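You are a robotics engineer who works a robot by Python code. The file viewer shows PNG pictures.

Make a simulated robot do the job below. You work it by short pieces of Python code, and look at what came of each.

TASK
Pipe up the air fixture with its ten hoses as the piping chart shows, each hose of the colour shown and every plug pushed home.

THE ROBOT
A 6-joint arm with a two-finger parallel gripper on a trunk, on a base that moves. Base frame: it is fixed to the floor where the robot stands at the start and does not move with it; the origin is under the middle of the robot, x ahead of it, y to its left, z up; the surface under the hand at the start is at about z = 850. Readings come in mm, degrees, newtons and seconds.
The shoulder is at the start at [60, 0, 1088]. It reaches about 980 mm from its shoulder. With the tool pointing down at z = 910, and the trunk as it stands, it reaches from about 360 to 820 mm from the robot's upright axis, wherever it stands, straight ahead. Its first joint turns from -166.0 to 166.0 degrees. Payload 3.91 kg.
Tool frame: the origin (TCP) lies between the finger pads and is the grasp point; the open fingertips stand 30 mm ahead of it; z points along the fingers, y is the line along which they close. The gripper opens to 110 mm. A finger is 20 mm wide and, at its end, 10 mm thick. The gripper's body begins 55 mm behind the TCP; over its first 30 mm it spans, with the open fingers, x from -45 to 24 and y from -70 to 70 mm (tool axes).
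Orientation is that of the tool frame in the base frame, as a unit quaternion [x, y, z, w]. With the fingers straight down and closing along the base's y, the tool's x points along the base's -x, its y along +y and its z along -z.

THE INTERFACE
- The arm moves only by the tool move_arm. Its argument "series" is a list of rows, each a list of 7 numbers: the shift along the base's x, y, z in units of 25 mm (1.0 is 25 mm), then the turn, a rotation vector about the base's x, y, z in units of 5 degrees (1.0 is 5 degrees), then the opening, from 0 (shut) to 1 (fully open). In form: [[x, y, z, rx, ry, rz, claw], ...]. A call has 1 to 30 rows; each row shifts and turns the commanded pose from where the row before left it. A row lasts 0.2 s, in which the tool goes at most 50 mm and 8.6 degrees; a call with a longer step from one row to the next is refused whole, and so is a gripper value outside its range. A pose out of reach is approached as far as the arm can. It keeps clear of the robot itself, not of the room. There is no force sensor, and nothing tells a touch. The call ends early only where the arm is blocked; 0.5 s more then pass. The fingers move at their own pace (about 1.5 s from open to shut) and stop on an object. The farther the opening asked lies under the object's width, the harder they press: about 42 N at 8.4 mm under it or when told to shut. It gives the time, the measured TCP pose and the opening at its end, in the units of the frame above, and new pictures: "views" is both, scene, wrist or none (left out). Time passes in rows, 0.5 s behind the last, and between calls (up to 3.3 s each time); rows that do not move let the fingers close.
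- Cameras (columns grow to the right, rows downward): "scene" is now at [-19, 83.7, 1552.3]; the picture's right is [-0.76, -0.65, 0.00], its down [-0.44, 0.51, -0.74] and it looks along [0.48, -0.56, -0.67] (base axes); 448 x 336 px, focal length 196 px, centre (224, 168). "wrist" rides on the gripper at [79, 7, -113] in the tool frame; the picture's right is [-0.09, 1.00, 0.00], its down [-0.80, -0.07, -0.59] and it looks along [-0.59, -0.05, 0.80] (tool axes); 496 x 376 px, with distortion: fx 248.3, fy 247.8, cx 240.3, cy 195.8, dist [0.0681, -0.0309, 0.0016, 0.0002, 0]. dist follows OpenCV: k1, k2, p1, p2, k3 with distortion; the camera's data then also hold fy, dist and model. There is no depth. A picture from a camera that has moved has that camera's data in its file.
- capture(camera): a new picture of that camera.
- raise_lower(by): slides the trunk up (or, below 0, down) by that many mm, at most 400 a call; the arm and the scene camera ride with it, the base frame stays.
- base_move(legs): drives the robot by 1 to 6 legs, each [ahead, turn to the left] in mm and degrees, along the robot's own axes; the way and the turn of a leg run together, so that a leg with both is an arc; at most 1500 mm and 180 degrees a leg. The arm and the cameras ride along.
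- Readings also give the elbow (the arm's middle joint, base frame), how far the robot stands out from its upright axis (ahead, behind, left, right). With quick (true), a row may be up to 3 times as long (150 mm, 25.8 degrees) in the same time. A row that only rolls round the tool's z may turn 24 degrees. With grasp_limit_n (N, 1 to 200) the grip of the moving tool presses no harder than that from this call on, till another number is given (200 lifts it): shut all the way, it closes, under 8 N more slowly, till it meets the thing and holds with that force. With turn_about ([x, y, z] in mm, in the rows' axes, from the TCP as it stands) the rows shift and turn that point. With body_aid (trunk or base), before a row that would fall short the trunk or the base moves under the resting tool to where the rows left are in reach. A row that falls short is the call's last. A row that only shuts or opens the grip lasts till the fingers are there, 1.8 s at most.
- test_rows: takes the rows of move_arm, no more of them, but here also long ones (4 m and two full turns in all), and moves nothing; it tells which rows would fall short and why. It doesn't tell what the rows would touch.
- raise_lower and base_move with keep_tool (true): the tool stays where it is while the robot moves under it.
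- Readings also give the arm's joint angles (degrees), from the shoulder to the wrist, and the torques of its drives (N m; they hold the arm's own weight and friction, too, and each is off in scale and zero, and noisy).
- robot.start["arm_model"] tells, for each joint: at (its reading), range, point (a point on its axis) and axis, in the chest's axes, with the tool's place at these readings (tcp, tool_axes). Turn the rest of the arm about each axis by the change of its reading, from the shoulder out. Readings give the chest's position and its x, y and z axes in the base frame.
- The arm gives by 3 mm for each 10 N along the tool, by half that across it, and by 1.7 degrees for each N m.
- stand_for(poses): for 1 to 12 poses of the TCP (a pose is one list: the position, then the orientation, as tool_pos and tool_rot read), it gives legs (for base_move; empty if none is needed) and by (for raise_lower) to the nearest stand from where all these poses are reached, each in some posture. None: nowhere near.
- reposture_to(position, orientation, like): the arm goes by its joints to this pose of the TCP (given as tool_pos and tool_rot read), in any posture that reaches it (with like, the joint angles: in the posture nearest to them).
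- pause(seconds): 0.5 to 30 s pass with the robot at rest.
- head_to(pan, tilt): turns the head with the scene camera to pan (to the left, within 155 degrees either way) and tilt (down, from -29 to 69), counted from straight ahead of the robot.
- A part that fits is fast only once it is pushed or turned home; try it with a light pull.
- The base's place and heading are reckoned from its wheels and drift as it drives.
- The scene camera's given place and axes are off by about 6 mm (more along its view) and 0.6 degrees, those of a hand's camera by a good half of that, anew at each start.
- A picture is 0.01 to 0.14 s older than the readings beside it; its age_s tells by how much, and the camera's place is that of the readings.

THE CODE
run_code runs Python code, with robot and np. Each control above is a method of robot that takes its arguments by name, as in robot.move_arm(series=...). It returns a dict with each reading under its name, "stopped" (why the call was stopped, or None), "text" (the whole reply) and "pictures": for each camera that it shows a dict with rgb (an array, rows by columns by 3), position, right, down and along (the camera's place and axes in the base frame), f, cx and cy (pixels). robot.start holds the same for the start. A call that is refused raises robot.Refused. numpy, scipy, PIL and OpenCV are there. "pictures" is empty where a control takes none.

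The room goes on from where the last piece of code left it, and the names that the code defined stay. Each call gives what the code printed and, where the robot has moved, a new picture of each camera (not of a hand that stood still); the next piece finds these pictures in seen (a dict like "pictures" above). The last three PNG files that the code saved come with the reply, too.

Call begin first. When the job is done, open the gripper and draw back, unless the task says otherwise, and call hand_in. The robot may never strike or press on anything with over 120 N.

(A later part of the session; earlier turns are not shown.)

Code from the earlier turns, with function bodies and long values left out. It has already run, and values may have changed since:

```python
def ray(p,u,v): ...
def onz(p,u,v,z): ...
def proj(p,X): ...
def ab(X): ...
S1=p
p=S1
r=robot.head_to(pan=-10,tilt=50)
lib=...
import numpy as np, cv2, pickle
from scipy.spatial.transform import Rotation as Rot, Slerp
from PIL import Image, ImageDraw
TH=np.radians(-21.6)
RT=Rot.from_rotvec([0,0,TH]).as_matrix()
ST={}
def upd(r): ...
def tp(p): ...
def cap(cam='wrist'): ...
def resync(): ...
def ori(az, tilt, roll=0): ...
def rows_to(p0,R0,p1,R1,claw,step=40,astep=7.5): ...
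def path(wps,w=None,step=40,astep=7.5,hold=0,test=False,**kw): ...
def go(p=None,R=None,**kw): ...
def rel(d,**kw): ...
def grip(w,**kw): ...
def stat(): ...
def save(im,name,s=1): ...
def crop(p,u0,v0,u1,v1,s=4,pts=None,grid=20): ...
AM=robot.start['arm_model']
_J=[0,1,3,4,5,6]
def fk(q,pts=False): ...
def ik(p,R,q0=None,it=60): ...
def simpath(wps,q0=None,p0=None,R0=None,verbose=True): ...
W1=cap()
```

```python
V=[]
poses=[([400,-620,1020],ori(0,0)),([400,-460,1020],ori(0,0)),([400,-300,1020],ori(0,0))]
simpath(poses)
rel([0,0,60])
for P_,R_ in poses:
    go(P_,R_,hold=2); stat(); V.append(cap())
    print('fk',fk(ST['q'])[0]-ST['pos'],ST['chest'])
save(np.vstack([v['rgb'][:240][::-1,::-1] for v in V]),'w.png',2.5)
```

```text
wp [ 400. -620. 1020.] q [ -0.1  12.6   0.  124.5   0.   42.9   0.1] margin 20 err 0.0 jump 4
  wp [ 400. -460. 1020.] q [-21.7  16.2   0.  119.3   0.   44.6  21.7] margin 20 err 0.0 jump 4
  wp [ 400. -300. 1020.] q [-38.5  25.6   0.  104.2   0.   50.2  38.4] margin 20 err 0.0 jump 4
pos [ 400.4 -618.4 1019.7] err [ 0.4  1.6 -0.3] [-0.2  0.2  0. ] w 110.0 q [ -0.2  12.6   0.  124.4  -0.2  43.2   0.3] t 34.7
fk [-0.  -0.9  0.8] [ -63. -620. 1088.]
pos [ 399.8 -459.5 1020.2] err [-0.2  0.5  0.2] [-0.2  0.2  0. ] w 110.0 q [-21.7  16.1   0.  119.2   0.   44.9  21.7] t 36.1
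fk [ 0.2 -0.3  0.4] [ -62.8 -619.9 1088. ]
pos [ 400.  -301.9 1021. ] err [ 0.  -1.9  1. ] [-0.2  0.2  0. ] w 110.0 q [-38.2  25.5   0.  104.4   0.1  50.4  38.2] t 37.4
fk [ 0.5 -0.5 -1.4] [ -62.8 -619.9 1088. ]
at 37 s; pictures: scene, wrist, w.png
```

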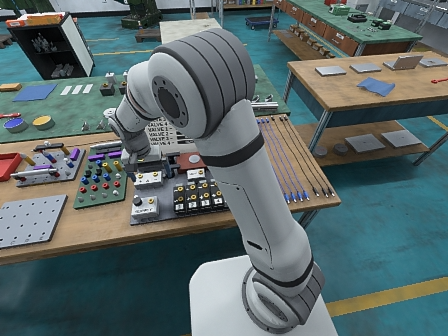

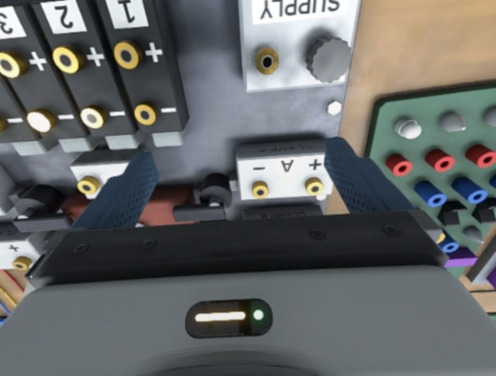

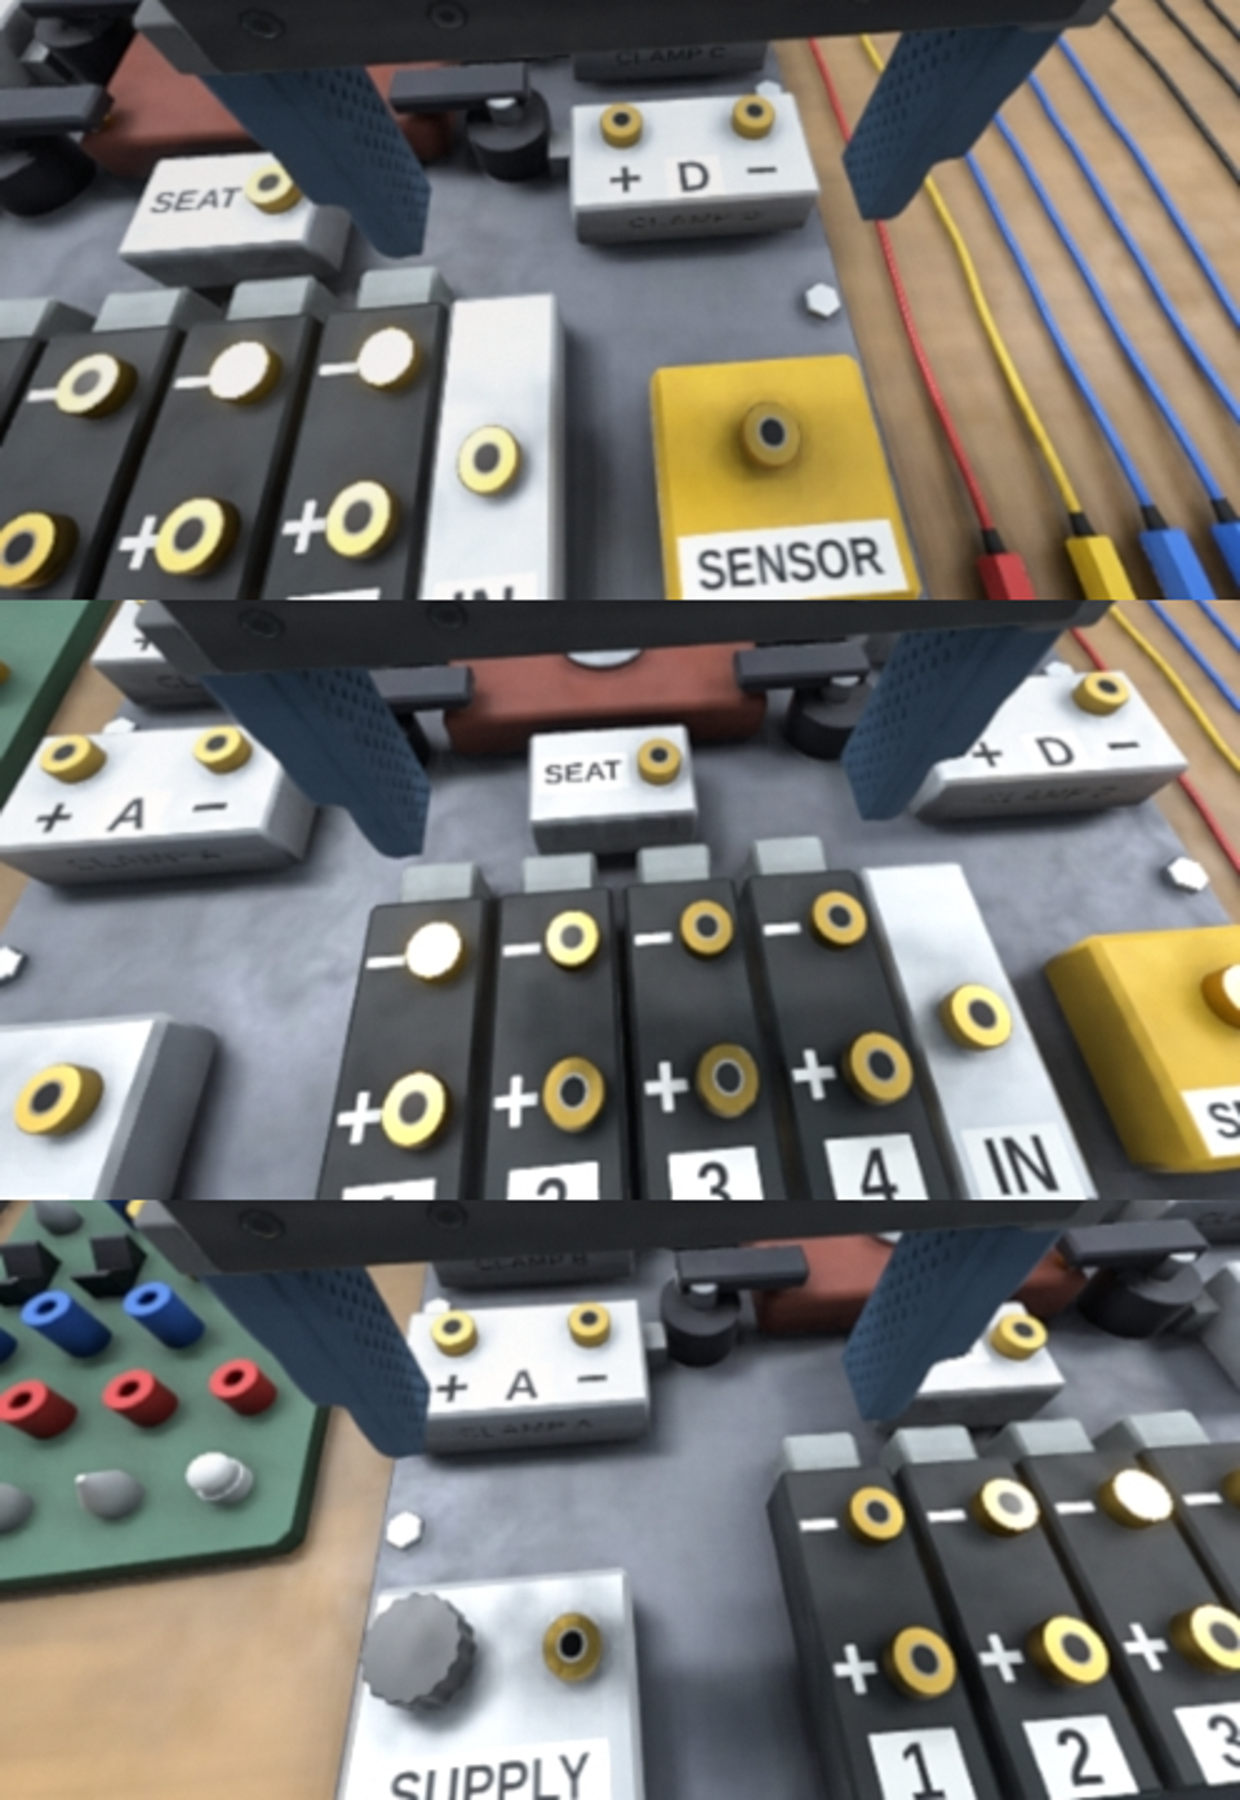

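```python
wps=[([400,-300,1200],ori(0,0)),([330,-300,1300],ori(-70,0))]
simpath(wps)
path(wps,w=20,hold=2); stat()
r=upd(robot.head_to(pan=28,tilt=25)); G1=tp(r['pictures']['scene'])
print(G1['position'])
def tool2w(p,X): return np.array(X,float)@p['tR'].T+p['tpos']
uv=proj(G1,tool2w(G1,[[0,0,0],[0,0,30],[79,7,-113],[-45,0,-55],[24,0,-55],[0,0,-135],[0,0,-205]]))
print(uv)
save(crop(G1,130,70,330,260,6,uv),'s.png')
```

```text
wp [ 400. -300. 1200.] q [-38.5  16.1   0.   88.6  -0.   75.3  38.5] margin 40 err 0.0 jump 4
  wp [ 330. -300. 1300.] q [-43.9   7.6   0.   84.3  -0.   88.1 113.9] margin 27 err 0.1 jump 6
pos [ 328.6 -301.3 1298.4] err [-1.4 -1.3 -1.6] [ 0.4 -0.  -0.2] w 20.8 q [-43.6   7.3   0.   84.8   0.2  87.6 113.8] t 40.8
[ -53.2 -423.8 1580.3]
[[252.9 204.3]
 [252.1 214.3]
 [221.2 158.3]
 [274.4 186.1]
 [244.1 183.9]
 [257.2 152.1]
 [260.  119. ]]
at 42 s; pictures: scene, wrist, s.png
```

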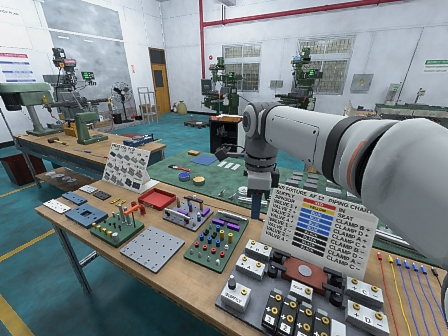

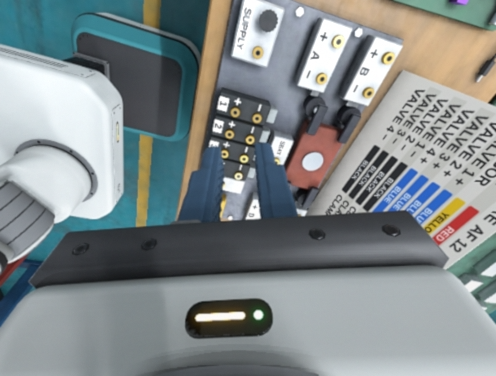

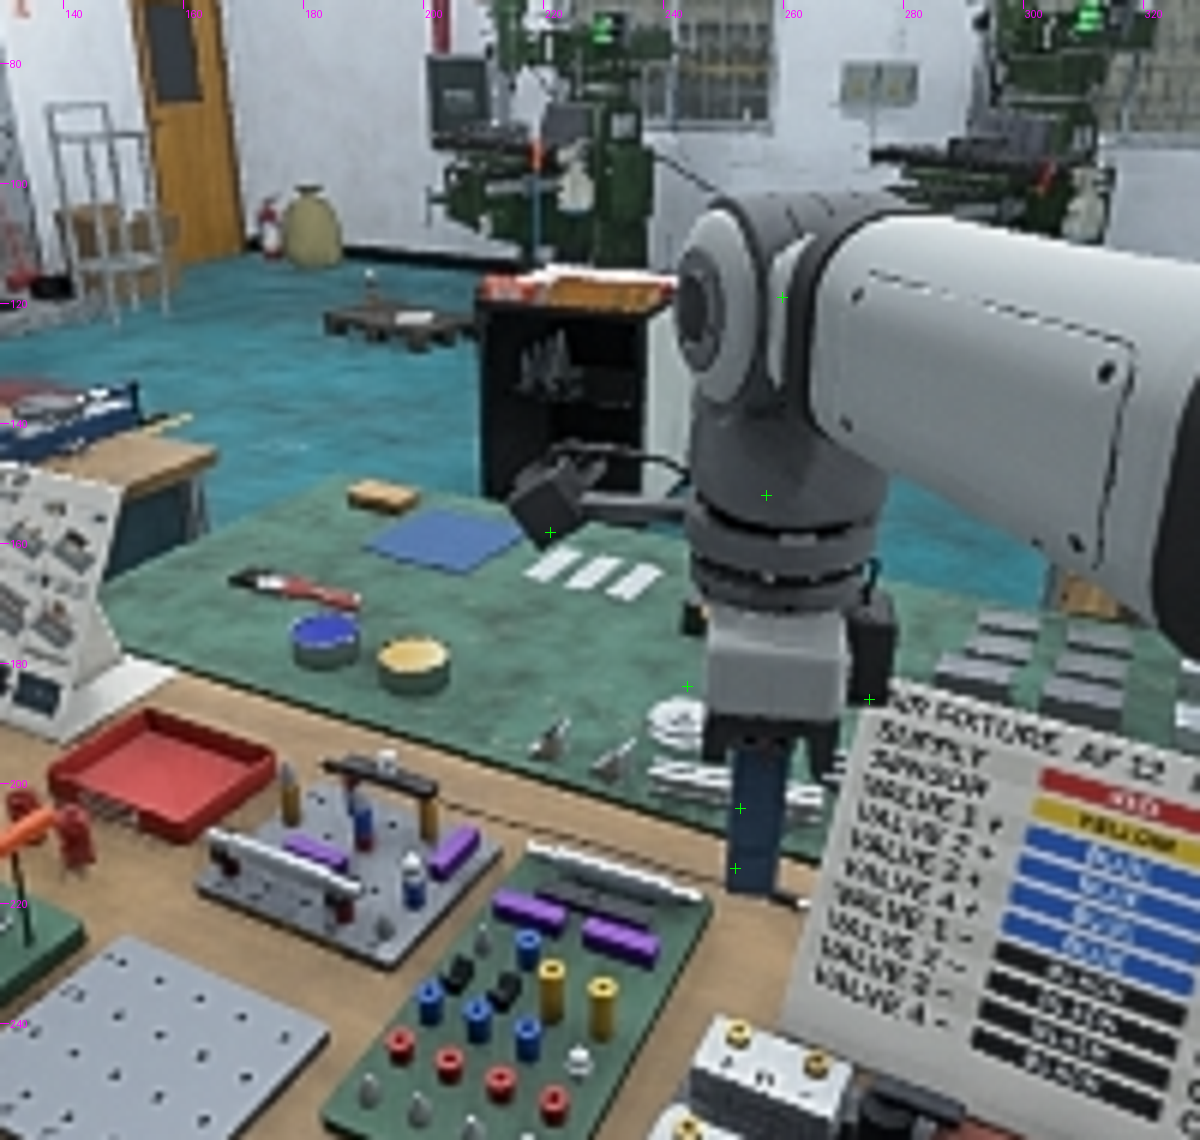

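```python
wps=[([290,-230,1430],ori(-60,0))]
simpath(wps)
path(wps,w=16,hold=2); stat()
r=upd(robot.head_to(pan=32,tilt=8)); G2=tp(r['pictures']['scene'])
print(G2['position'], G2['tR'].T@(G2['position']-G2['tpos']))
pts=[[x,0,z] for x in range(-60,121,20) for z in range(-200,41,20)]
uv=proj(G2,tool2w(G2,pts))
c=proj(G2,tool2w(G2,[[20,0,-80]]))[0].astype(int)
save(crop(G2,c[0]-75,c[1]-85,c[0]+75,c[1]+85,7,uv),'s.png')
```

```text
wp [ 290. -230. 1430.] q [-53.1  18.3   0.   48.8  -0.  112.9 113.1] margin 2 err 0.0 jump 8
pos [ 287.7 -231.7 1428.8] err [-2.3 -1.7 -1.2] [ 0.1 -0.  -0.2] w 15.5 q [-53.2  17.5   0.   50.3   0.1 112.1 113.3] t 43.9
[ -55.9 -417.2 1609.8] [   9.9 -390.3 -181.7]
at 45 s; pictures: scene, wrist, s.png
```

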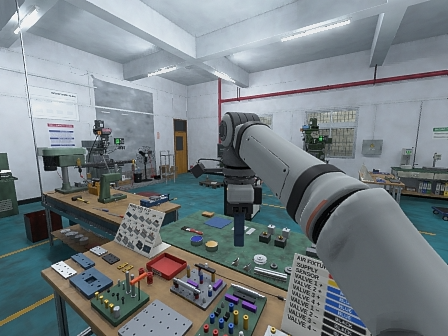

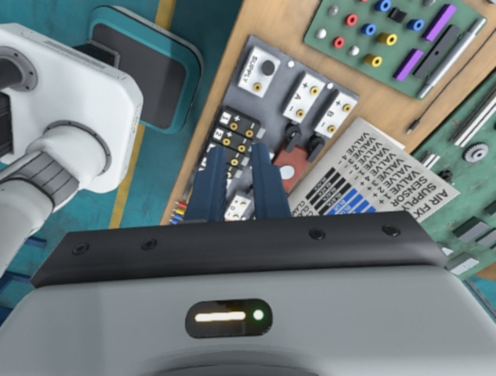

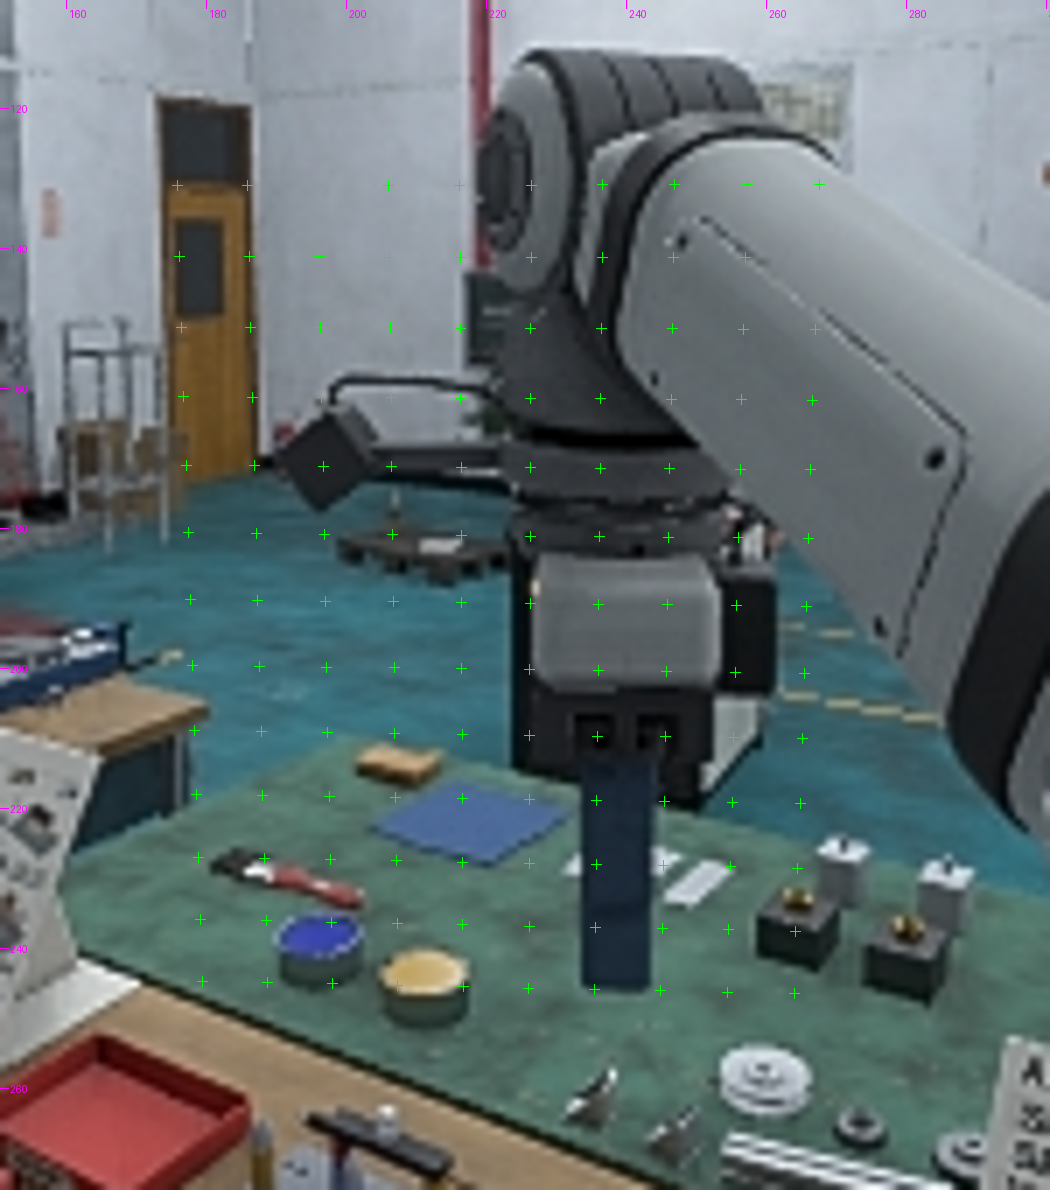

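```python
def tri(obs):
    Am=np.zeros((3,3));b=np.zeros(3)
    for p,u,v in obs:
        o,d=ray(p,u,v);M=np.eye(3)-np.outer(d,d);Am+=M;b+=M@o
    X=np.linalg.solve(Am,b); return X,[float(np.round(np.linalg.norm(proj(p,X)[0]-[u,v]),1)) for p,u,v in obs]
def o_(X,Y):
    i=int(Y//600); return (V[i],495.5-X/2.5,239.5-(Y-600*i)/2.5)
picks={'SEAT':[(269,184),(659,757),(1022,1334)],'D-':[(753,113),(1104,690)],'A+':[(67,753),(453,1331)],'A-':[(219,745),(589,1321)],
'2-':[(89,381),(572,937),(1010,1503)],'3-':[(240,370),(707,926),(1143,1496)],'4-':[(385,356),(841,915)],'1-':[(434,949),(878,1513)],
'1+':[(414,1110),(923,1659)],'2+':[(25,548),(573,1092),(1076,1648)],'3+':[(190,535),(730,1077),(1222,1637)],'4+':[(358,517),(881,1066)],'IN':[(488,457),(982,1013)],'SUPPLY':[(47,1098),(571,1644)]}
PORT={}
for k,l in picks.items():
    X,e=tri([o_(*x) for x in l]); PORT[k]=X; print(k,X,e)
print(onz(*o_(772,432),PORT['SUPPLY'][2]), onz(*o_(621,121),PORT['D-'][2]))
S1t=tp(S1); G1t=G1
print('chart TL',tri([(S1t,536/4-.4,430/4-.4),(G1,130+872/6,70+672/6)]))
```

```text
SEAT [ 462.8 -475.2  904.8] [0.3, 1.0, 1.0]
D- [ 480.  -679.6  907.3] [0.4, 0.4]
A+ [ 488.3 -225.7  902.5] [1.2, 1.2]
A- [ 487.6 -286.6  902.6] [0.6, 0.6]
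2- [ 390.7 -436.3  905.4] [0.3, 0.3, 0.7]
3- [ 389.6 -484.8  905.6] [0.3, 1.0, 0.8]
4- [ 388.8 -533.1  908.9] [0.7, 0.7]
1- [ 390.8 -388.   905.4] [0.8, 0.8]
1+ [ 344.4 -387.2  904.9] [0.1, 0.2]
2+ [ 344.2 -436.   905.1] [0.7, 0.6, 0.9]
3+ [ 343.5 -484.1  905.8] [0.7, 1.2, 1.0]
4+ [ 342.9 -532.2  907.9] [0.1, 0.1]
IN [ 354.8 -569.6  908.4] [0.2, 0.2]
SUPPLY [ 358.  -275.9  905.2] [0.6, 0.7]
[ 353.9 -660.4  905.2] [ 480.2 -620.4  907.3]
chart TL (array([ 784.2, -257.7, 1124.1]), [0.0, 0.0])
at 45 s; pictures: none, as the robot has not moved
```

```python
def boxpts(x0,x1,y0,y1,z0,z1,d=15):
    g=[np.linspace(a,b,max(2,int(np.ceil((b-a)/d))+1)) for a,b in((x0,x1),(y0,y1),(z0,z1))]
    P=np.array(np.meshgrid(*g)).reshape(3,-1).T
    m=(P[:,0]==x0)|(P[:,0]==x1)|(P[:,1]==y0)|(P[:,1]==y1)|(P[:,2]==z0)|(P[:,2]==z1)
    return P[m]
BODY=np.vstack([boxpts(-24,24,-70,70,-105,-55),boxpts(-45,-24,-25,25,-100,-60),boxpts(70,102,-18,32,-142,-112),boxpts(35,85,-5,20,-150,-120),boxpts(-40,40,-40,40,-165,-105),boxpts(-48,48,-55,55,-250,-165)])
def handpts(p,R,w=None):
    P=BODY
    if w is not None: P=np.vstack([P,boxpts(-10,10,w/2,w/2+12,-55,30,10),boxpts(-10,10,-w/2-12,-w/2,-55,30,10)])
    return P@R.T+p
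CH=dict(a0=610,sl=0.5,top=1140,b0=-690,b1=-235)
def chartdist(P):
    n=np.array([-1,0,CH['sl']]);n/=np.linalg.norm(n); u=np.array([n[2],0,-n[0]])
    Q=P-[CH['a0'],0,850]; d=Q@n; s=Q@u; L=(CH['top']-850)/u[2]
    dd=np.maximum(d,0)+np.maximum(-d-120,0); ds=np.maximum(s-L,0); db=np.maximum(P[:,1]-CH['b1'],0)+np.maximum(CH['b0']-P[:,1],0)
    return np.sqrt(dd**2+ds**2+db**2).min()
def clear(wps,w=None,p0=None,R0=None):
    p=ST['cpos'] if p0 is None else np.array(p0,float); R=ST['cRot'] if R0 is None else R0; out=[]
    for wp in wps:
        p1=p if wp[0] is None else np.array(wp[0],float); R1=R if (len(wp)<2 or wp[1] is None) else wp[1]
        rv=Rot.from_matrix(R1@R.T).as_rotvec(); c=1e9;zm=1e9
        for t in np.linspace(0,1,12):
            P=handpts(p+(p1-p)*t,Rot.from_rotvec(rv*t).as_matrix()@R,w); c=min(c,chartdist(P)); zm=min(zm,P[:,2].min())
        out.append((round(c),round(zm))); p,R=p1,R1
    return out
CAMP=np.array([79,7,-113.])
def lookat(X,R,D,ang=16):
    d=np.array([-np.sin(np.radians(ang)),0,np.cos(np.radians(ang))])
    return (np.array(X,float)-R@(CAMP+D*d),R)
views=[lookat([500,-300,905],ori(0,-10),290),lookat([520,-280,905],ori(-60,-10),260),lookat([400,-400,905],ori(-70,10),260),lookat([400,-480,905],ori(-80,-35),230),
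 lookat([380,-470,905],ori(0,-40),220),lookat([430,-480,905],ori(0,15),280),lookat([420,-500,905],ori(70,5),270),lookat([520,-640,905],ori(80,-15),250),lookat([520,-640,905],ori(0,-5),260),lookat([520,-640,905],ori(-50,10),270),lookat([370,-600,905],ori(-30,-20),230),lookat([370,-600,905],ori(50,-35),220)]
wps=[([380,-280,1250],ori(-20,0))]+views
simpath(wps); print(clear(wps,110))
```

```text
wp [ 380. -280. 1250.] q [-41.6  15.    0.   82.3  -0.   82.7  61.6] margin 7 err 0.0 jump 8
  wp [ 527.9 -307.  1068.4] q [-29.   40.4   0.   70.7   4.9  77.7  27.5] margin 7 err 0.0 jump 8
  wp [ 529.4 -310.3 1038.6] q [-26.9  37.4   0.   80.9  11.3  62.7  81.6] margin 7 err 0.1 jump 8
  wp [ 387.8 -386.8 1041.1] q [-35.2  17.9   0.  113.1 -12.2  52.3 112.9] margin 7 err 0.1 jump 8
  wp [ 406.1 -554.9  984.6] q [  6.7  23.7   0.  122.5  42.8  53.9  41.2] margin 7 err 0.1 jump 10
  wp [ 457.4 -477.   968.6] q [-13.6  44.8   0.   87.2   8.7  87.2  10. ] margin 7 err 0.3 jump 10
  wp [ 391.3 -487.  1056.3] q [-21.3   5.    0.  128.7 -10.   32.6  29.1] margin 7 err 0.3 jump 10
  wp [ 423.8 -510.1 1051.4] q [-12.5  12.9   0.  118.    5.9  46.5 -61.6] margin 7 err 0.3 jump 10
  wp [ 534.3 -599.2 1025.4] q [ -7.6  30.    0.   96.9 -16.8  58.8 -63. ] margin 7 err 0.3 jump 10
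  wp [ 539.2 -647.  1040.8] q [ 2.7 29.7  0.  93.7 -0.3 61.7 -2.7] margin 7 err 0.3 jump 10
  wp [ 501.2 -628.5 1050.1] q [ -2.3  19.4   0.  109.1 -11.   45.9  59.5] margin 7 err 0.3 jump 10
  wp [ 411.2 -631.9 1001.2] q [  5.6  23.9   0.  113.    9.2  61.7  18.6] margin 7 err 0.3 jump 10
  wp [ 421.3 -549.7  975.1] q [-17.8  34.    0.  105.3 -18.7  72.4 -21.4] margin 7 err 0.3 jump 10
[(343, 1220), (145, 1037), (88, 1007), (88, 1007), (171, 954), (85, 939), (85, 939), (183, 1020), (73, 994), (73, 994), (118, 1010), (120, 970), (157, 945)]
at 45 s; pictures: none, as the robot has not moved
```

```python
robot.head_to(pan=-10,tilt=50)
path(wps[:1],w=110)
for P_,R_ in views:
    P_=P_.copy(); P_[2]=max(P_[2],995)
    go(P_,R_,hold=3); stat(); v=cap(); v['q']=ST['q'].copy(); v['fk']=fk(ST['q']); v['cmd']=(P_,R_); V.append(v)
ims=[v['rgb'][:230] for v in V[3:]]
save(np.vstack([np.hstack(ims[i:i+3]) for i in range(0,12,3)]),'w.png',1.1)
```

```text
pos [ 526.7 -308.9 1068.5] err [-1.2 -1.9  0.1] [ 0.   0.1 -0.3] w 109.6 q [-28.8  40.1   0.   71.3   5.2  77.4  27.4] t 50.2
pos [ 530.4 -312.1 1038.6] err [ 1.  -1.7  0. ] [ 0.2  0.2 -0. ] w 109.6 q [-26.7  37.3   0.   81.2  11.5  62.7  81.2] t 52.4
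pos [ 388.2 -387.6 1042.9] err [ 0.5 -0.8  1.8] [ 0.2 -0.2 -0. ] w 109.6 q [-35.1  17.6   0.  113.3 -12.2  52.  113. ] t 54.1
pos [ 407.  -557.   997.4] err [ 0.9 -2.1  2.4] [ 0.2  0.2 -0. ] w 109.6 q [  7.1  22.4   0.  122.   42.   55.6  42.3] t 56.2
pos [ 455.7 -479.3  995.3] err [-1.6 -2.3  0.3] [-0.   0.3  0.1] w 109.6 q [-13.4  42.6   0.   86.9   8.6  90.   10.3] t 59.1
pos [ 390.9 -488.3 1057.5] err [-0.4 -1.3  1.2] [ 0.   0.3 -0.1] w 109.6 q [-21.1   5.    0.  128.7  -9.7  32.9  28.7] t 61.4
pos [ 423.6 -512.  1050.2] err [-0.1 -1.9 -1.2] [-0.2  0.1  0.2] w 109.6 q [-12.4  12.9   0.  118.    5.6  46.7 -61.5] t 64.1
pos [ 534.8 -598.  1023.9] err [ 0.5  1.1 -1.5] [-0.3  0.  -0.1] w 109.6 q [ -7.7  30.2   0.   96.8 -17.   59.  -62.7] t 66.0
pos [ 538.5 -647.2 1041.7] err [-0.8 -0.2  0.9] [-0.   0.  -0.1] w 109.6 q [ 2.8 29.6  0.  93.8 -0.3 61.6 -2.7] t 68.8
pos [ 500.6 -628.4 1049.5] err [-0.6  0.1 -0.6] [-0.1 -0.  -0. ] w 109.6 q [ -2.3  19.3   0.  109.3 -11.3  45.8  59.7] t 71.0
pos [ 411.  -631.6 1000.9] err [-0.3  0.3 -0.3] [ 0.  -0.3 -0. ] w 109.6 q [  5.7  23.8   0.  113.2   9.3  61.4  18.6] t 72.7
pos [ 421.2 -549.5  993. ] err [-0.2  0.2 -2. ] [-0.2  0.1  0.2] w 109.6 q [-17.9  32.1   0.  105.  -18.8  74.4 -22. ] t 75.6
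at 76 s; pictures: scene, wrist, w.png
```

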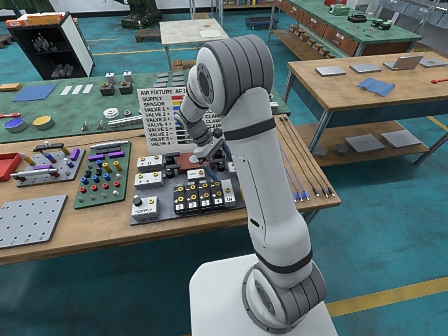

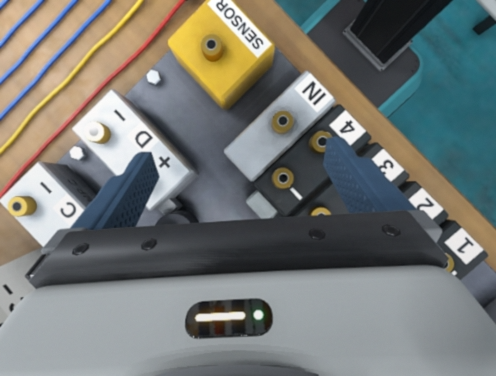

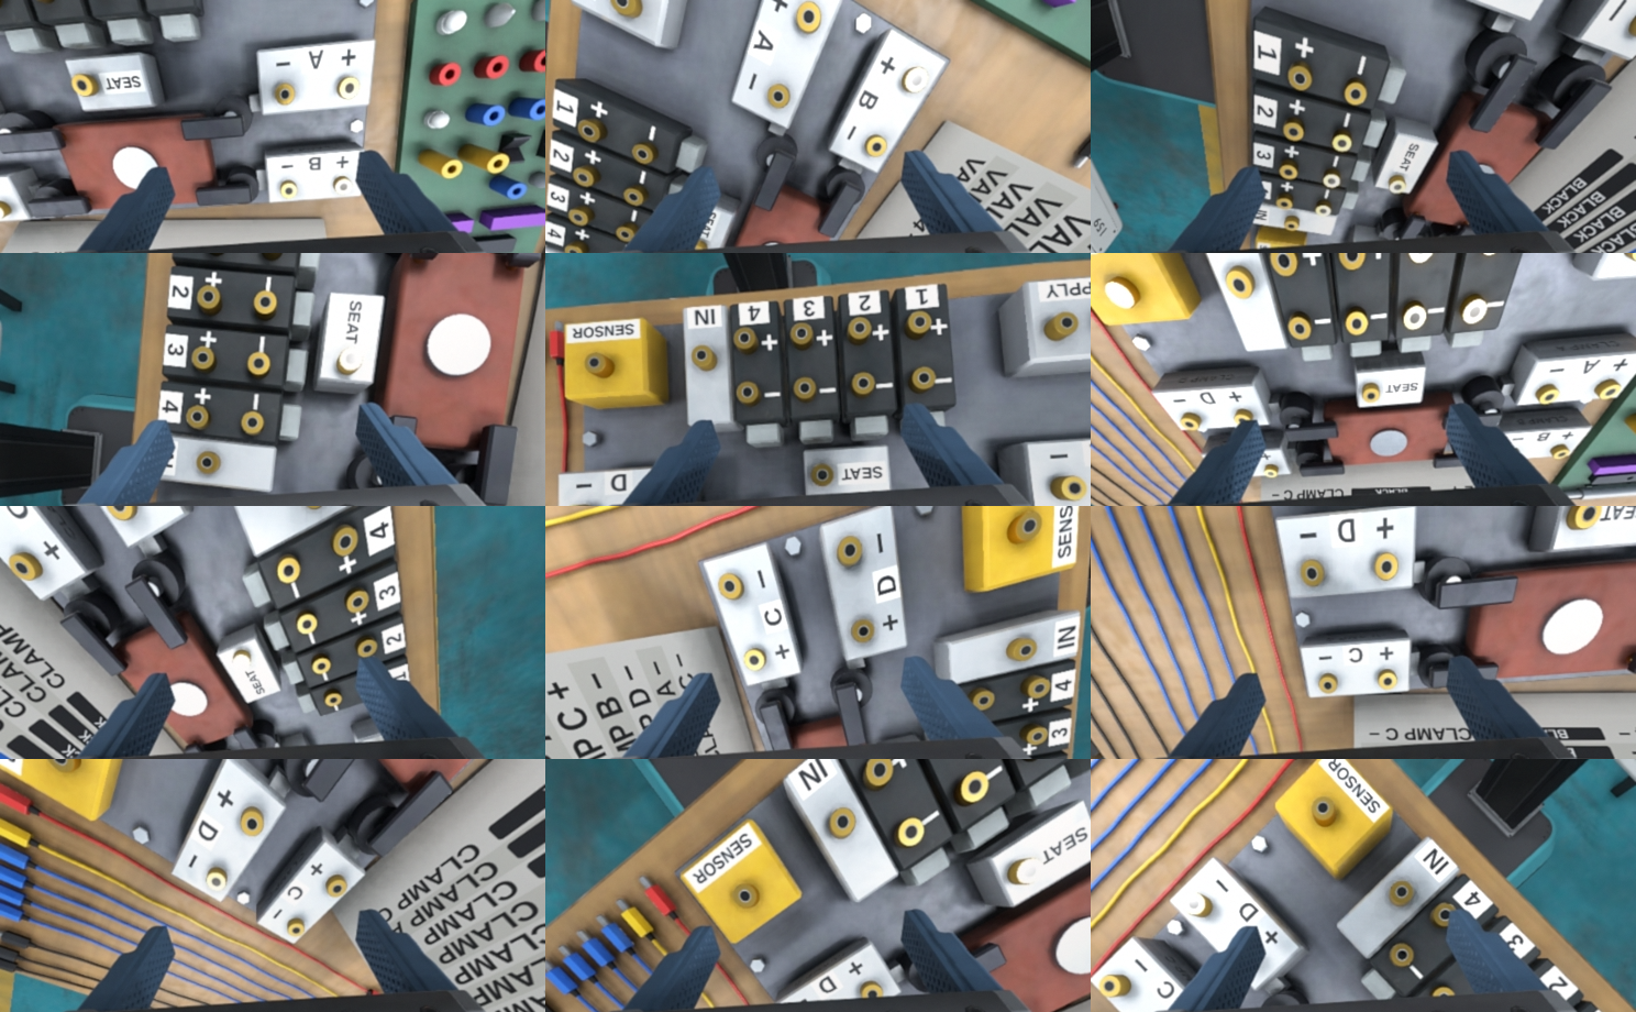

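```python
lib2=r'''
def rect(p,C,half=16,res=0.25,ex=(1,0,0),ey=(0,1,0),hx=None):
    g=np.arange(-half,half+1e-6,res); gx=g if hx is None else np.arange(-hx,hx+1e-6,res)
    X=np.array(C,float)+gx[:,None,None]*np.array(ex,float)+g[None,:,None]*np.array(ey,float)
    uv=proj(p,X.reshape(-1,3)).astype(np.float32).reshape(len(gx),len(g),2)
    return cv2.remap(p['rgb'],uv[...,0],uv[...,1],cv2.INTER_CUBIC),g,uv
def findport(p,C,srch=7):
    im,g,uv=rect(p,C,half=srch+9)
    f=im.astype(np.float32); y=(f[...,0]+f[...,1])/2*1.0-f[...,2]*0.6
    k=np.arange(-8,8.01,0.25); rr=np.hypot(*np.meshgrid(k,k))
    T=np.clip((rr-4.3)/1.5,-1,1).astype(np.float32); m=(rr<7.6).astype(np.float32)
    s=cv2.matchTemplate(y,T,cv2.TM_CCOEFF_NORMED,mask=m); s=np.nan_to_num(s,nan=0,posinf=0,neginf=0)
    i,j=np.unravel_index(s.argmax(),s.shape); di=dj=0
    if 0<i<s.shape[0]-1 and 0<j<s.shape[1]-1:
        di=0.5*(s[i-1,j]-s[i+1,j])/(s[i-1,j]-2*s[i,j]+s[i+1,j]); dj=0.5*(s[i,j-1]-s[i,j+1])/(s[i,j-1]-2*s[i,j]+s[i,j+1])
    X=np.array(C,float)+[g[i+32]+di*.25,g[j+32]+dj*.25,0]
    return X,proj(p,X)[0],float(s.max()),im
'''
open('lib2.py','w').write(lib2); exec(lib2)
PORT.update({'SENSOR':np.array([353.9,-660.4,905]),'D+':np.array([480.,-620,905]),'C+':np.array([574.,-620,905]),'C-':np.array([573.,-680,905]),'B+':np.array([581.,-225,905]),'B-':np.array([580.,-286,905])})
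def oo(i,X,Y): return (V[3+i],X/1.1-496*(i%3),Y/1.1-230*(i//3))
for k,l in {'B+':[(0,342,184),(1,915,79)],'B-':[(0,288,190),(1,876,146)],'C+':[(7,754,659),(8,1388,680),(9,337,886)],'C-':[(7,729,586),(8,1328,684),(9,296,927)]}.items():
    X,e=tri([oo(*x) for x in l]); print(k,X,e); PORT[k]=X
for k in PORT: PORT[k][2]=905
def occl(u,v):
    if v>212-(u-60)*0.04 or u<8 or u>488 or v<8: return True
    fl=np.array([[160,145],[165,190],[140,235],[60,235],[100,170],[135,145]]); fr=np.array([[320,130],[350,130],[385,160],[425,215],[345,220],[318,170]])
    return any(cv2.pointPolygonTest(f.astype(np.float32),(float(u),float(v)),False)>=0 for f in(fl,fr))
def collect(views,srch=7):
    OBS=[]
    for i,v in enumerate(views):
        for k,C in PORT.items():
            if (C-v['position'])@v['along']<50: continue
            u=proj(v,C)[0]
            if occl(*u): continue
            X,uv,s,im=findport(v,C,srch)
            if s>0.8: OBS.append((i,k,uv,s,X-C))
    return OBS
OBS=collect(V); print(len(OBS))
for i in range(len(V)):
    d=np.array([o[4] for o in OBS if o[0]==i]); print(i,len(d),d.mean(0)[:2],d.std(0)[:2])
for v in V[::4]:
    print(v['tR'].T@(v['position']-v['tpos']), np.round(v['tR'].T@v['along'],4).tolist(), np.round(v['tR'].T@v['right'],4).tolist())
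```

```text
B+ [ 589.4 -222.9  881.5] [0.5, 0.7]
B- [ 586.5 -287.9  892.6] [0.9, 1.1]
C+ [ 586.9 -621.   893.5] [1.5, 1.7, 0.9]
C- [ 587.6 -684.7  890. ] [1.7, 1.6, 1.0]
115
0 7 [0.9 0.3] [1.1 1. ]
1 13 [ 0.9 -0.8] [1.  1.4]
2 8 [-0.5 -0.3] [0.5 0.2]
3 5 [-3.6 -1.7] [1.  1.6]
4 9 [-4.2  0.6] [0.4 1.3]
5 10 [-1.3  1.1] [0.4 0.2]
6 6 [-1.9  7.7] [0.8 0.4]
7 12 [-4.5  0.5] [0.7 1.6]
8 11 [ 1.7 -0.6] [2.  1.7]
9 8 [2.4 1.7] [1.5 0.7]
10 8 [ 1.9 -0.7] [2.9 1.1]
11 4 [-0.4  1.4] [4.2 1.5]
12 4 [-1.8  1.4] [4.4 1.6]
13 6 [-1.8  3.4] [0.8 0.9]
14 4 [-0.8 -3. ] [1.4 1.1]
[  78.7    5.3 -112.8] [-0.59, -0.054, 0.8056] [-0.0901, 0.9959, 0.0009]
[  78.2    5.3 -112.9] [-0.5927, -0.0517, 0.8038] [-0.0871, 0.9962, -0.0002]
[  78.4    6.4 -112.7] [-0.5938, -0.0518, 0.8029] [-0.0878, 0.9962, -0.0007]
[  77.3    6.2 -112.9] [-0.592, -0.0541, 0.8042] [-0.0897, 0.996, 0.0011]
at 76 s; pictures: none, as the robot has not moved
```

```python
from scipy.optimize import least_squares
names=list(PORT)
def camR(v): return np.c_[v['right'],v['down'],v['along']]
def setcam(v,Rc,t):
    q=dict(v); q['right'],q['down'],q['along']=Rc.T; q['position']=t; return q
NOMR=Rot.from_matrix([v['tR'].T@camR(v) for v in V]).mean().as_matrix(); NOMP=np.mean([v['tR'].T@(v['position']-v['tpos']) for v in V],0)
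print('nom',NOMP)
def toolpose(v,src):
    if src=='cam': R=Rot.from_matrix(camR(v)).as_matrix()@NOMR.T; return v['position']-R@NOMP,R
    if src=='tool': return v['tpos'],v['tR']
    if src=='fk': return v.get('fk',toolpose(v,'cam'))
    if src=='cmd': return v.get('cmd',toolpose(v,'cam'))
def ba(src,OBS,sp=0.5,sr=0.1,views=V):
    n=len(views); T=[toolpose(v,src) for v in views]
    def cams(x):
        Rm=Rot.from_rotvec(x[3:6],degrees=True).as_matrix()@NOMR; pm=NOMP+x[:3]; d=x[66:].reshape(n,6); out=[]
        for i,v in enumerate(views):
            R=Rot.from_rotvec(d[i,3:],degrees=True).as_matrix()@T[i][1]; out.append(setcam(v,R@Rm,T[i][0]+d[i,:3]+R@pm))
        return out
    def f(x):
        C=cams(x); P=x[6:66].reshape(20,3); r=[]
        for i in range(n):
            o=[o for o in OBS if o[0]==i]
            if o: r.append(((proj(C[i],P[[names.index(a[1]) for a in o]])-np.array([a[2] for a in o]))/0.25).ravel())
        d=x[66:].reshape(n,6)
        return np.concatenate(r+[(d[:,:3]/sp).ravel(),(d[:,3:]/sr).ravel(),x[:3]/5,x[3:6]/0.6])
    x0=np.r_[np.zeros(6),np.array([PORT[k] for k in names]).ravel(),np.zeros(6*n)]
    s=least_squares(f,x0,loss='soft_l1',f_scale=2); return s,cams(s.x)
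for src in('cam','tool','fk','cmd'):
    s,C=ba(src,OBS); d=s.x[66:].reshape(-1,6); print(src,round(s.cost,1),np.round(s.x[:6],2).tolist(),'dev',np.round(d.std(0),2).tolist(),'px',round(np.sqrt(np.mean(s.fun[:2*len(OBS)]**2))*.25,2))
s,C=ba('cam',OBS)
for k,P in zip(names,s.x[6:66].reshape(20,3)): print(k,P,sum(o[1]==k for o in OBS))
print(s.x[66:].reshape(-1,6))
```

```text
nom [  78.3    6.1 -112.9]
cam 40.2 [-0.23, 0.91, -5.13, -0.19, -0.28, -0.29] dev [0.41, 0.46, 0.32, 0.04, 0.04, 0.04] px 0.12
tool 42.1 [-0.79, 0.86, -3.5, -0.17, -0.29, -0.35] dev [0.37, 0.32, 0.45, 0.04, 0.05, 0.04] px 0.12
fk 38.1 [-0.23, 1.17, -3.73, -0.11, -0.35, -0.34] dev [0.22, 0.37, 0.46, 0.04, 0.04, 0.04] px 0.12
cmd 64.9 [-0.41, 1.52, -4.8, -0.13, -0.22, -0.27] dev [0.53, 0.58, 0.9, 0.04, 0.05, 0.08] px 0.13
SEAT [ 464.5 -472.5  912.7] 8
D- [ 484.  -678.2  912.6] 6
A+ [ 487.1 -224.9  913. ] 5
A- [ 486.6 -285.2  913. ] 5
2- [ 391.5 -433.9  912.6] 8
3- [ 391.1 -482.1  912.6] 7
4- [ 390.8 -530.1  912.6] 9
1- [ 391.9 -385.8  912.7] 6
1+ [ 345.7 -385.5  912.7] 5
2+ [ 345.4 -433.6  912.7] 6
3+ [ 345.1 -481.8  912.5] 7
4+ [ 344.8 -529.9  912.5] 8
IN [ 356.5 -567.   912.6] 9
SUPPLY [ 358.3 -275.2  912.8] 3
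SENSOR [ 355.8 -658.2  912.5] 5
D+ [ 484.4 -618.1  912.1] 4
C+ [ 582.6 -618.7  912.4] 5
C- [ 582.4 -679.   912.1] 4
B+ [ 585.7 -225.6  913.2] 3
B- [ 585.  -285.6  912.9] 2
[[ 0.5  0.1  0.5  0.  -0.1  0. ]
 [-0.1  0.5 -0.9  0.  -0.   0. ]
 [ 0.2 -0.5  0.2 -0.1  0.  -0. ]
 [ 0.2  0.2 -0.1  0.  -0.   0.1]
 [-0.1  1.  -0.1  0.   0.   0. ]
 [ 0.3 -0.2  0.   0.  -0.   0. ]
 [ 0.2 -0.3  0.1  0.  -0.   0. ]
 [-0.6 -0.5  0.2 -0.   0.  -0.1]
 [-0.1  0.  -0.2  0.   0.  -0. ]
 [ 0.1 -0.3  0.3 -0.  -0.  -0. ]
 [ 0.1  0.6 -0.1  0.1  0.   0. ]
 [-1.3 -0.7  0.1 -0.   0.1 -0. ]
 [-0.  -0.2  0.1 -0.  -0.   0. ]
 [ 0.3  0.1 -0.4 -0.1  0.1  0. ]
 [-0.1  0.4  0.1  0.   0.  -0. ]]
at 76 s; pictures: none, as the robot has not moved
```

```python
for k,P in zip(names,s.x[6:66].reshape(20,3)): PORT[k]=P.copy()
OBS=collect(C,3); print(len(OBS))
_tp=toolpose
def toolpose(v,src):
    if src!='avg': return _tp(v,src)
    L=[_tp(v,a) for a in (('cam','tool','fk') if 'fk' in v else ('cam','tool'))]
    return np.mean([l[0] for l in L],0),Rot.from_matrix([l[1] for l in L]).mean().as_matrix()
for v in V[3:]:
    print(np.round(_tp(v,'cam')[0]-v['tpos'],1),np.round(v['fk'][0]-v['tpos'],1))
s,C=ba('avg',OBS,0.4,0.07); d=s.x[66:].reshape(-1,6); print(round(s.cost,1),np.round(s.x[:6],2).tolist(),np.round(d.std(0),2).tolist())
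cov=np.linalg.inv(s.jac.T@s.jac); print(np.round(np.sqrt(np.diag(cov))[:9],2).tolist())
MP=NOMP+s.x[:3]; MR=Rot.from_rotvec(s.x[3:6],degrees=True).as_matrix()@NOMR
def toolcam(v): return setcam(v,MR,MP)
v=toolcam(V[-1]); w=109.6/2
pts=[[x,y*w,z] for x in(-10,10) for y in(-1,1) for z in(30,0)]+[[10,y*(w+10),30] for y in(-1,1)]
a=crop(v,110,125,200,215,7,proj(v,pts),10); b=crop(v,300,125,390,215,7,proj(v,pts),10)
grip(0); v0=cap(); v=toolcam(v0); w=0
pts=[[x,y*w,z] for x in(-10,10) for y in(-1,1) for z in(30,0)]+[[10,y*(w+10),30] for y in(-1,1)]
c=crop(v,195,125,285,215,7,proj(v,pts),10); print(ST['w'])
save(np.hstack([a,b,c]),'w.png')
```

```text
117
[-0.1  0.6  0.6] [-0.1  0.2 -0.5]
[-0.5 -0.6 -0. ] [-1.5 -0.4 -0.5]
[-0.5  1.  -0.8] [-0.5  0.1 -0.6]
[-0.   0.4  1.2] [-0.2 -0.4 -0.2]
[ 1.1  1.  -1.2] [ 0.8 -0.1 -1.2]
[ 0.2  0.3 -0. ] [-0.1 -0.2 -0.8]
[0.1 1.2 0.8] [-0.1  0.3  1.3]
[ 0.2 -2.5  0.7] [-0.1 -1.5  0.9]
[ 1.7  0.2 -0.8] [ 0.2 -0.5 -0.5]
[ 0.5 -0.9  0.2] [-0.3 -0.6  0.9]
[-0.6 -0.5 -0. ] [-0.  -0.8  0.6]
[-0.9 -0.8  0.2] [-0.3 -0.6  1.3]
29.7 [-0.5, 0.89, -4.11, -0.17, -0.31, -0.33] [0.2, 0.21, 0.2, 0.02, 0.02, 0.02]
[0.4, 0.3, 0.44, 0.05, 0.08, 0.05, 0.21, 0.21, 0.46]
0.0
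at 77 s; pictures: scene, wrist, w.png
```

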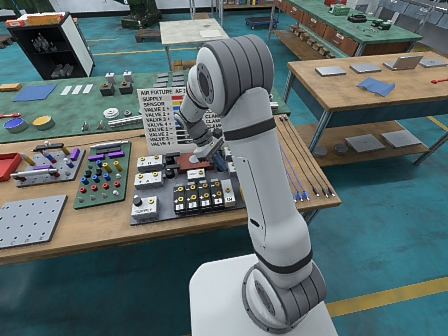

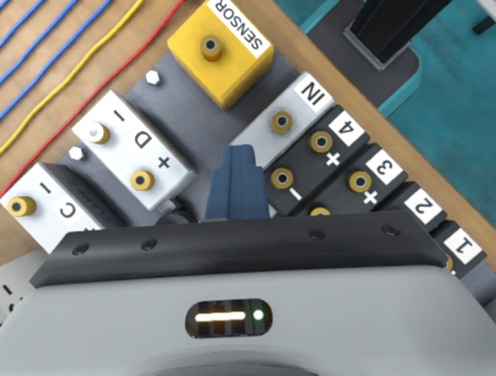

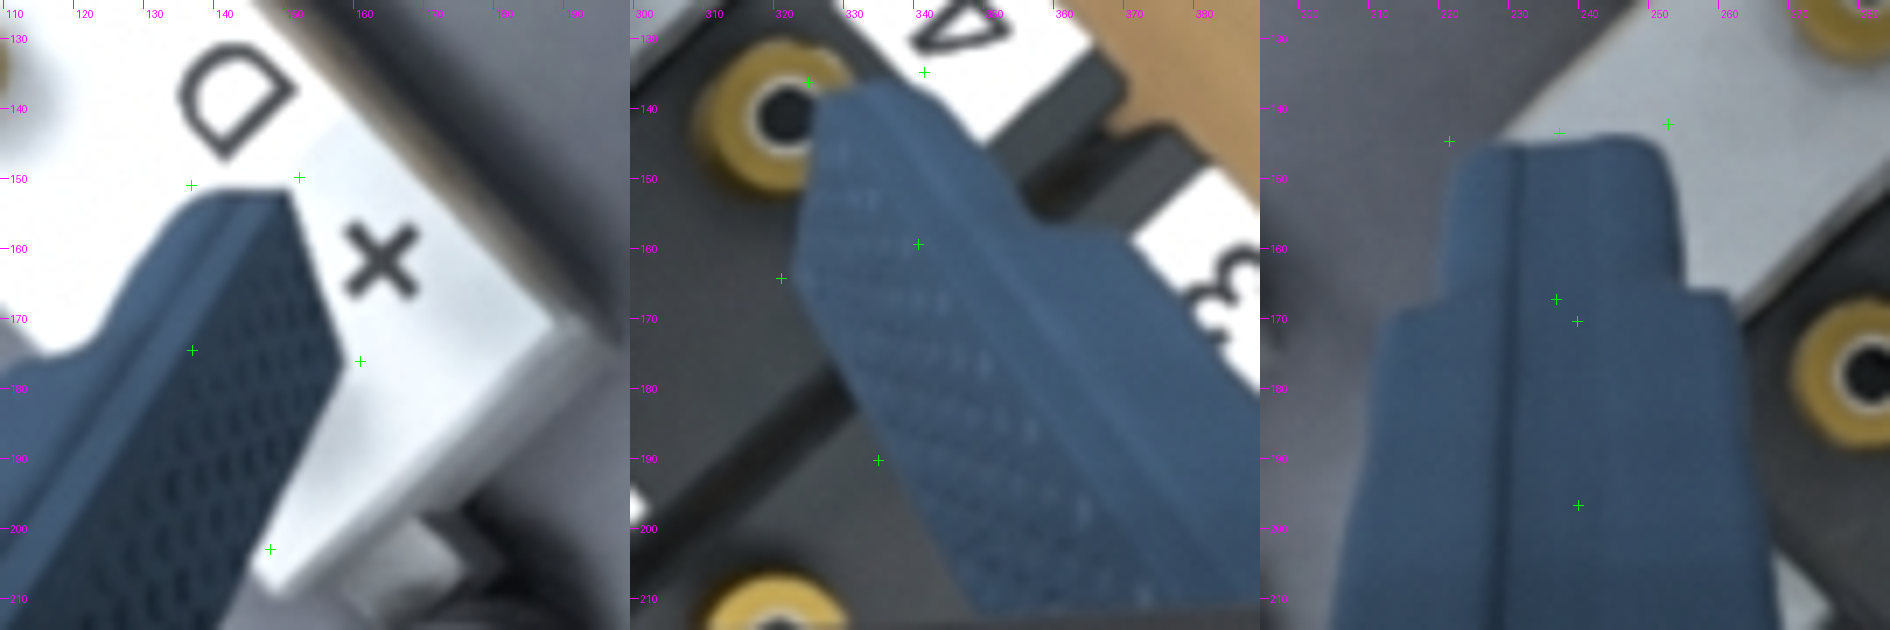

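```python
for k,P in zip(names,s.x[6:66].reshape(20,3)): PORT[k]=P.copy(); print(k,P,end='; ')
def calib(v):
    p,R=toolpose(v,'avg'); q=setcam(v,R@MR,p+R@MP); q['tpos']=p; q['tR']=R; return q
def shot():
    v=cap(); v['fk']=fk(ST['q']); return calib(v)
VC=C
pickle.dump(dict(PORT=PORT,MP=MP,MR=MR,NOMP=NOMP,NOMR=NOMR),open('cal.pkl','wb'))
views=[lookat([300,-800,858],ori(0,-45),200),lookat([300,-800,858],ori(-40,-10),200),lookat([300,-940,858],ori(0,-45),200)]
wps=[([420,-700,1010],ori(0,-30))]+views
simpath(wps); print(clear(wps,110))
```

```text
SEAT [ 464.3 -472.7  912.7]; D- [ 483.9 -677.6  912.6]; A+ [ 486.8 -225.7  912.5]; A- [ 486.3 -285.8  912.6]; 2- [ 391.6 -434.3  912.4]; 3- [ 391.3 -482.3  912.5]; 4- [ 391.  -530.2  912.4]; 1- [ 392.  -386.3  912.5]; 1+ [ 346.  -386.   912.5]; 2+ [ 345.7 -434.   912.5]; 3+ [ 345.4 -482.   912.4]; 4+ [ 345.1 -530.   912.2]; IN [ 356.8 -567.   912.4]; SUPPLY [ 358.4 -276.1  912.4]; SENSOR [ 356.2 -657.8  912.4]; D+ [ 484.3 -617.7  912.2]; C+ [ 582.2 -618.3  912.4]; C- [ 581.9 -678.3  912.3]; B+ [ 585.1 -226.4  912.6]; B- [ 584.5 -286.2  912.2];   wp [ 420. -700. 1010.] q [  8.6  30.6   0.  102.7  -4.5  76.5  -6.5] margin 39 err 0.3 jump 3
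  wp [ 372.9 -807.   897.2] q [ 19.7  47.4   0.   99.6 -14.2  76.7 -10.9] margin 38 err 0.3 jump 3
  wp [ 324.1 -829.3  931.9] q [ 33.2  25.2   0.  124.5   1.8  40.2   5.2] margin 22 err 0.3 jump 4
  wp [ 372.9 -947.   897.2] q [ 32.1  53.4   0.   85.6 -22.3  81.9 -20.7] margin 22 err 0.3 jump 5
[(158, 965), (125, 869), (125, 869), (229, 869)]
at 77 s; pictures: none, as the robot has not moved
```

```python
PV=[]
path([([400,-810,1000],ori(0,-45))],w=34)
for P_,R_ in views:
    P_=P_+[0,0,10]
    path([(np.r_[P_[:2],max(ST['cpos'][2],P_[2],930)],R_),(P_,R_)],hold=3); stat(); PV.append(shot())
save(np.vstack([crop(v,60,20,420,170,4) for v in PV]),'w.png')
```

```text
pos [ 373.8 -807.8  906. ] err [ 0.9 -0.8 -1.2] [0.1 0.  0.4] w 33.9 q [ 19.8  46.2   0.   99.8 -14.4  77.5 -11.5] t 80.8
pos [ 323.1 -830.5  940.7] err [-0.9 -1.2 -1.2] [-0.   0.1  0. ] w 33.9 q [ 33.4  24.1   0.  124.3   1.6  41.6   5.2] t 83.3
pos [ 373.8 -946.9  906.1] err [ 0.9  0.1 -1.1] [-0.1  0.1  0. ] w 33.9 q [ 32.1  52.5   0.   85.8 -22.3  82.7 -20.8] t 85.8
at 86 s; pictures: scene, wrist, w.png
```

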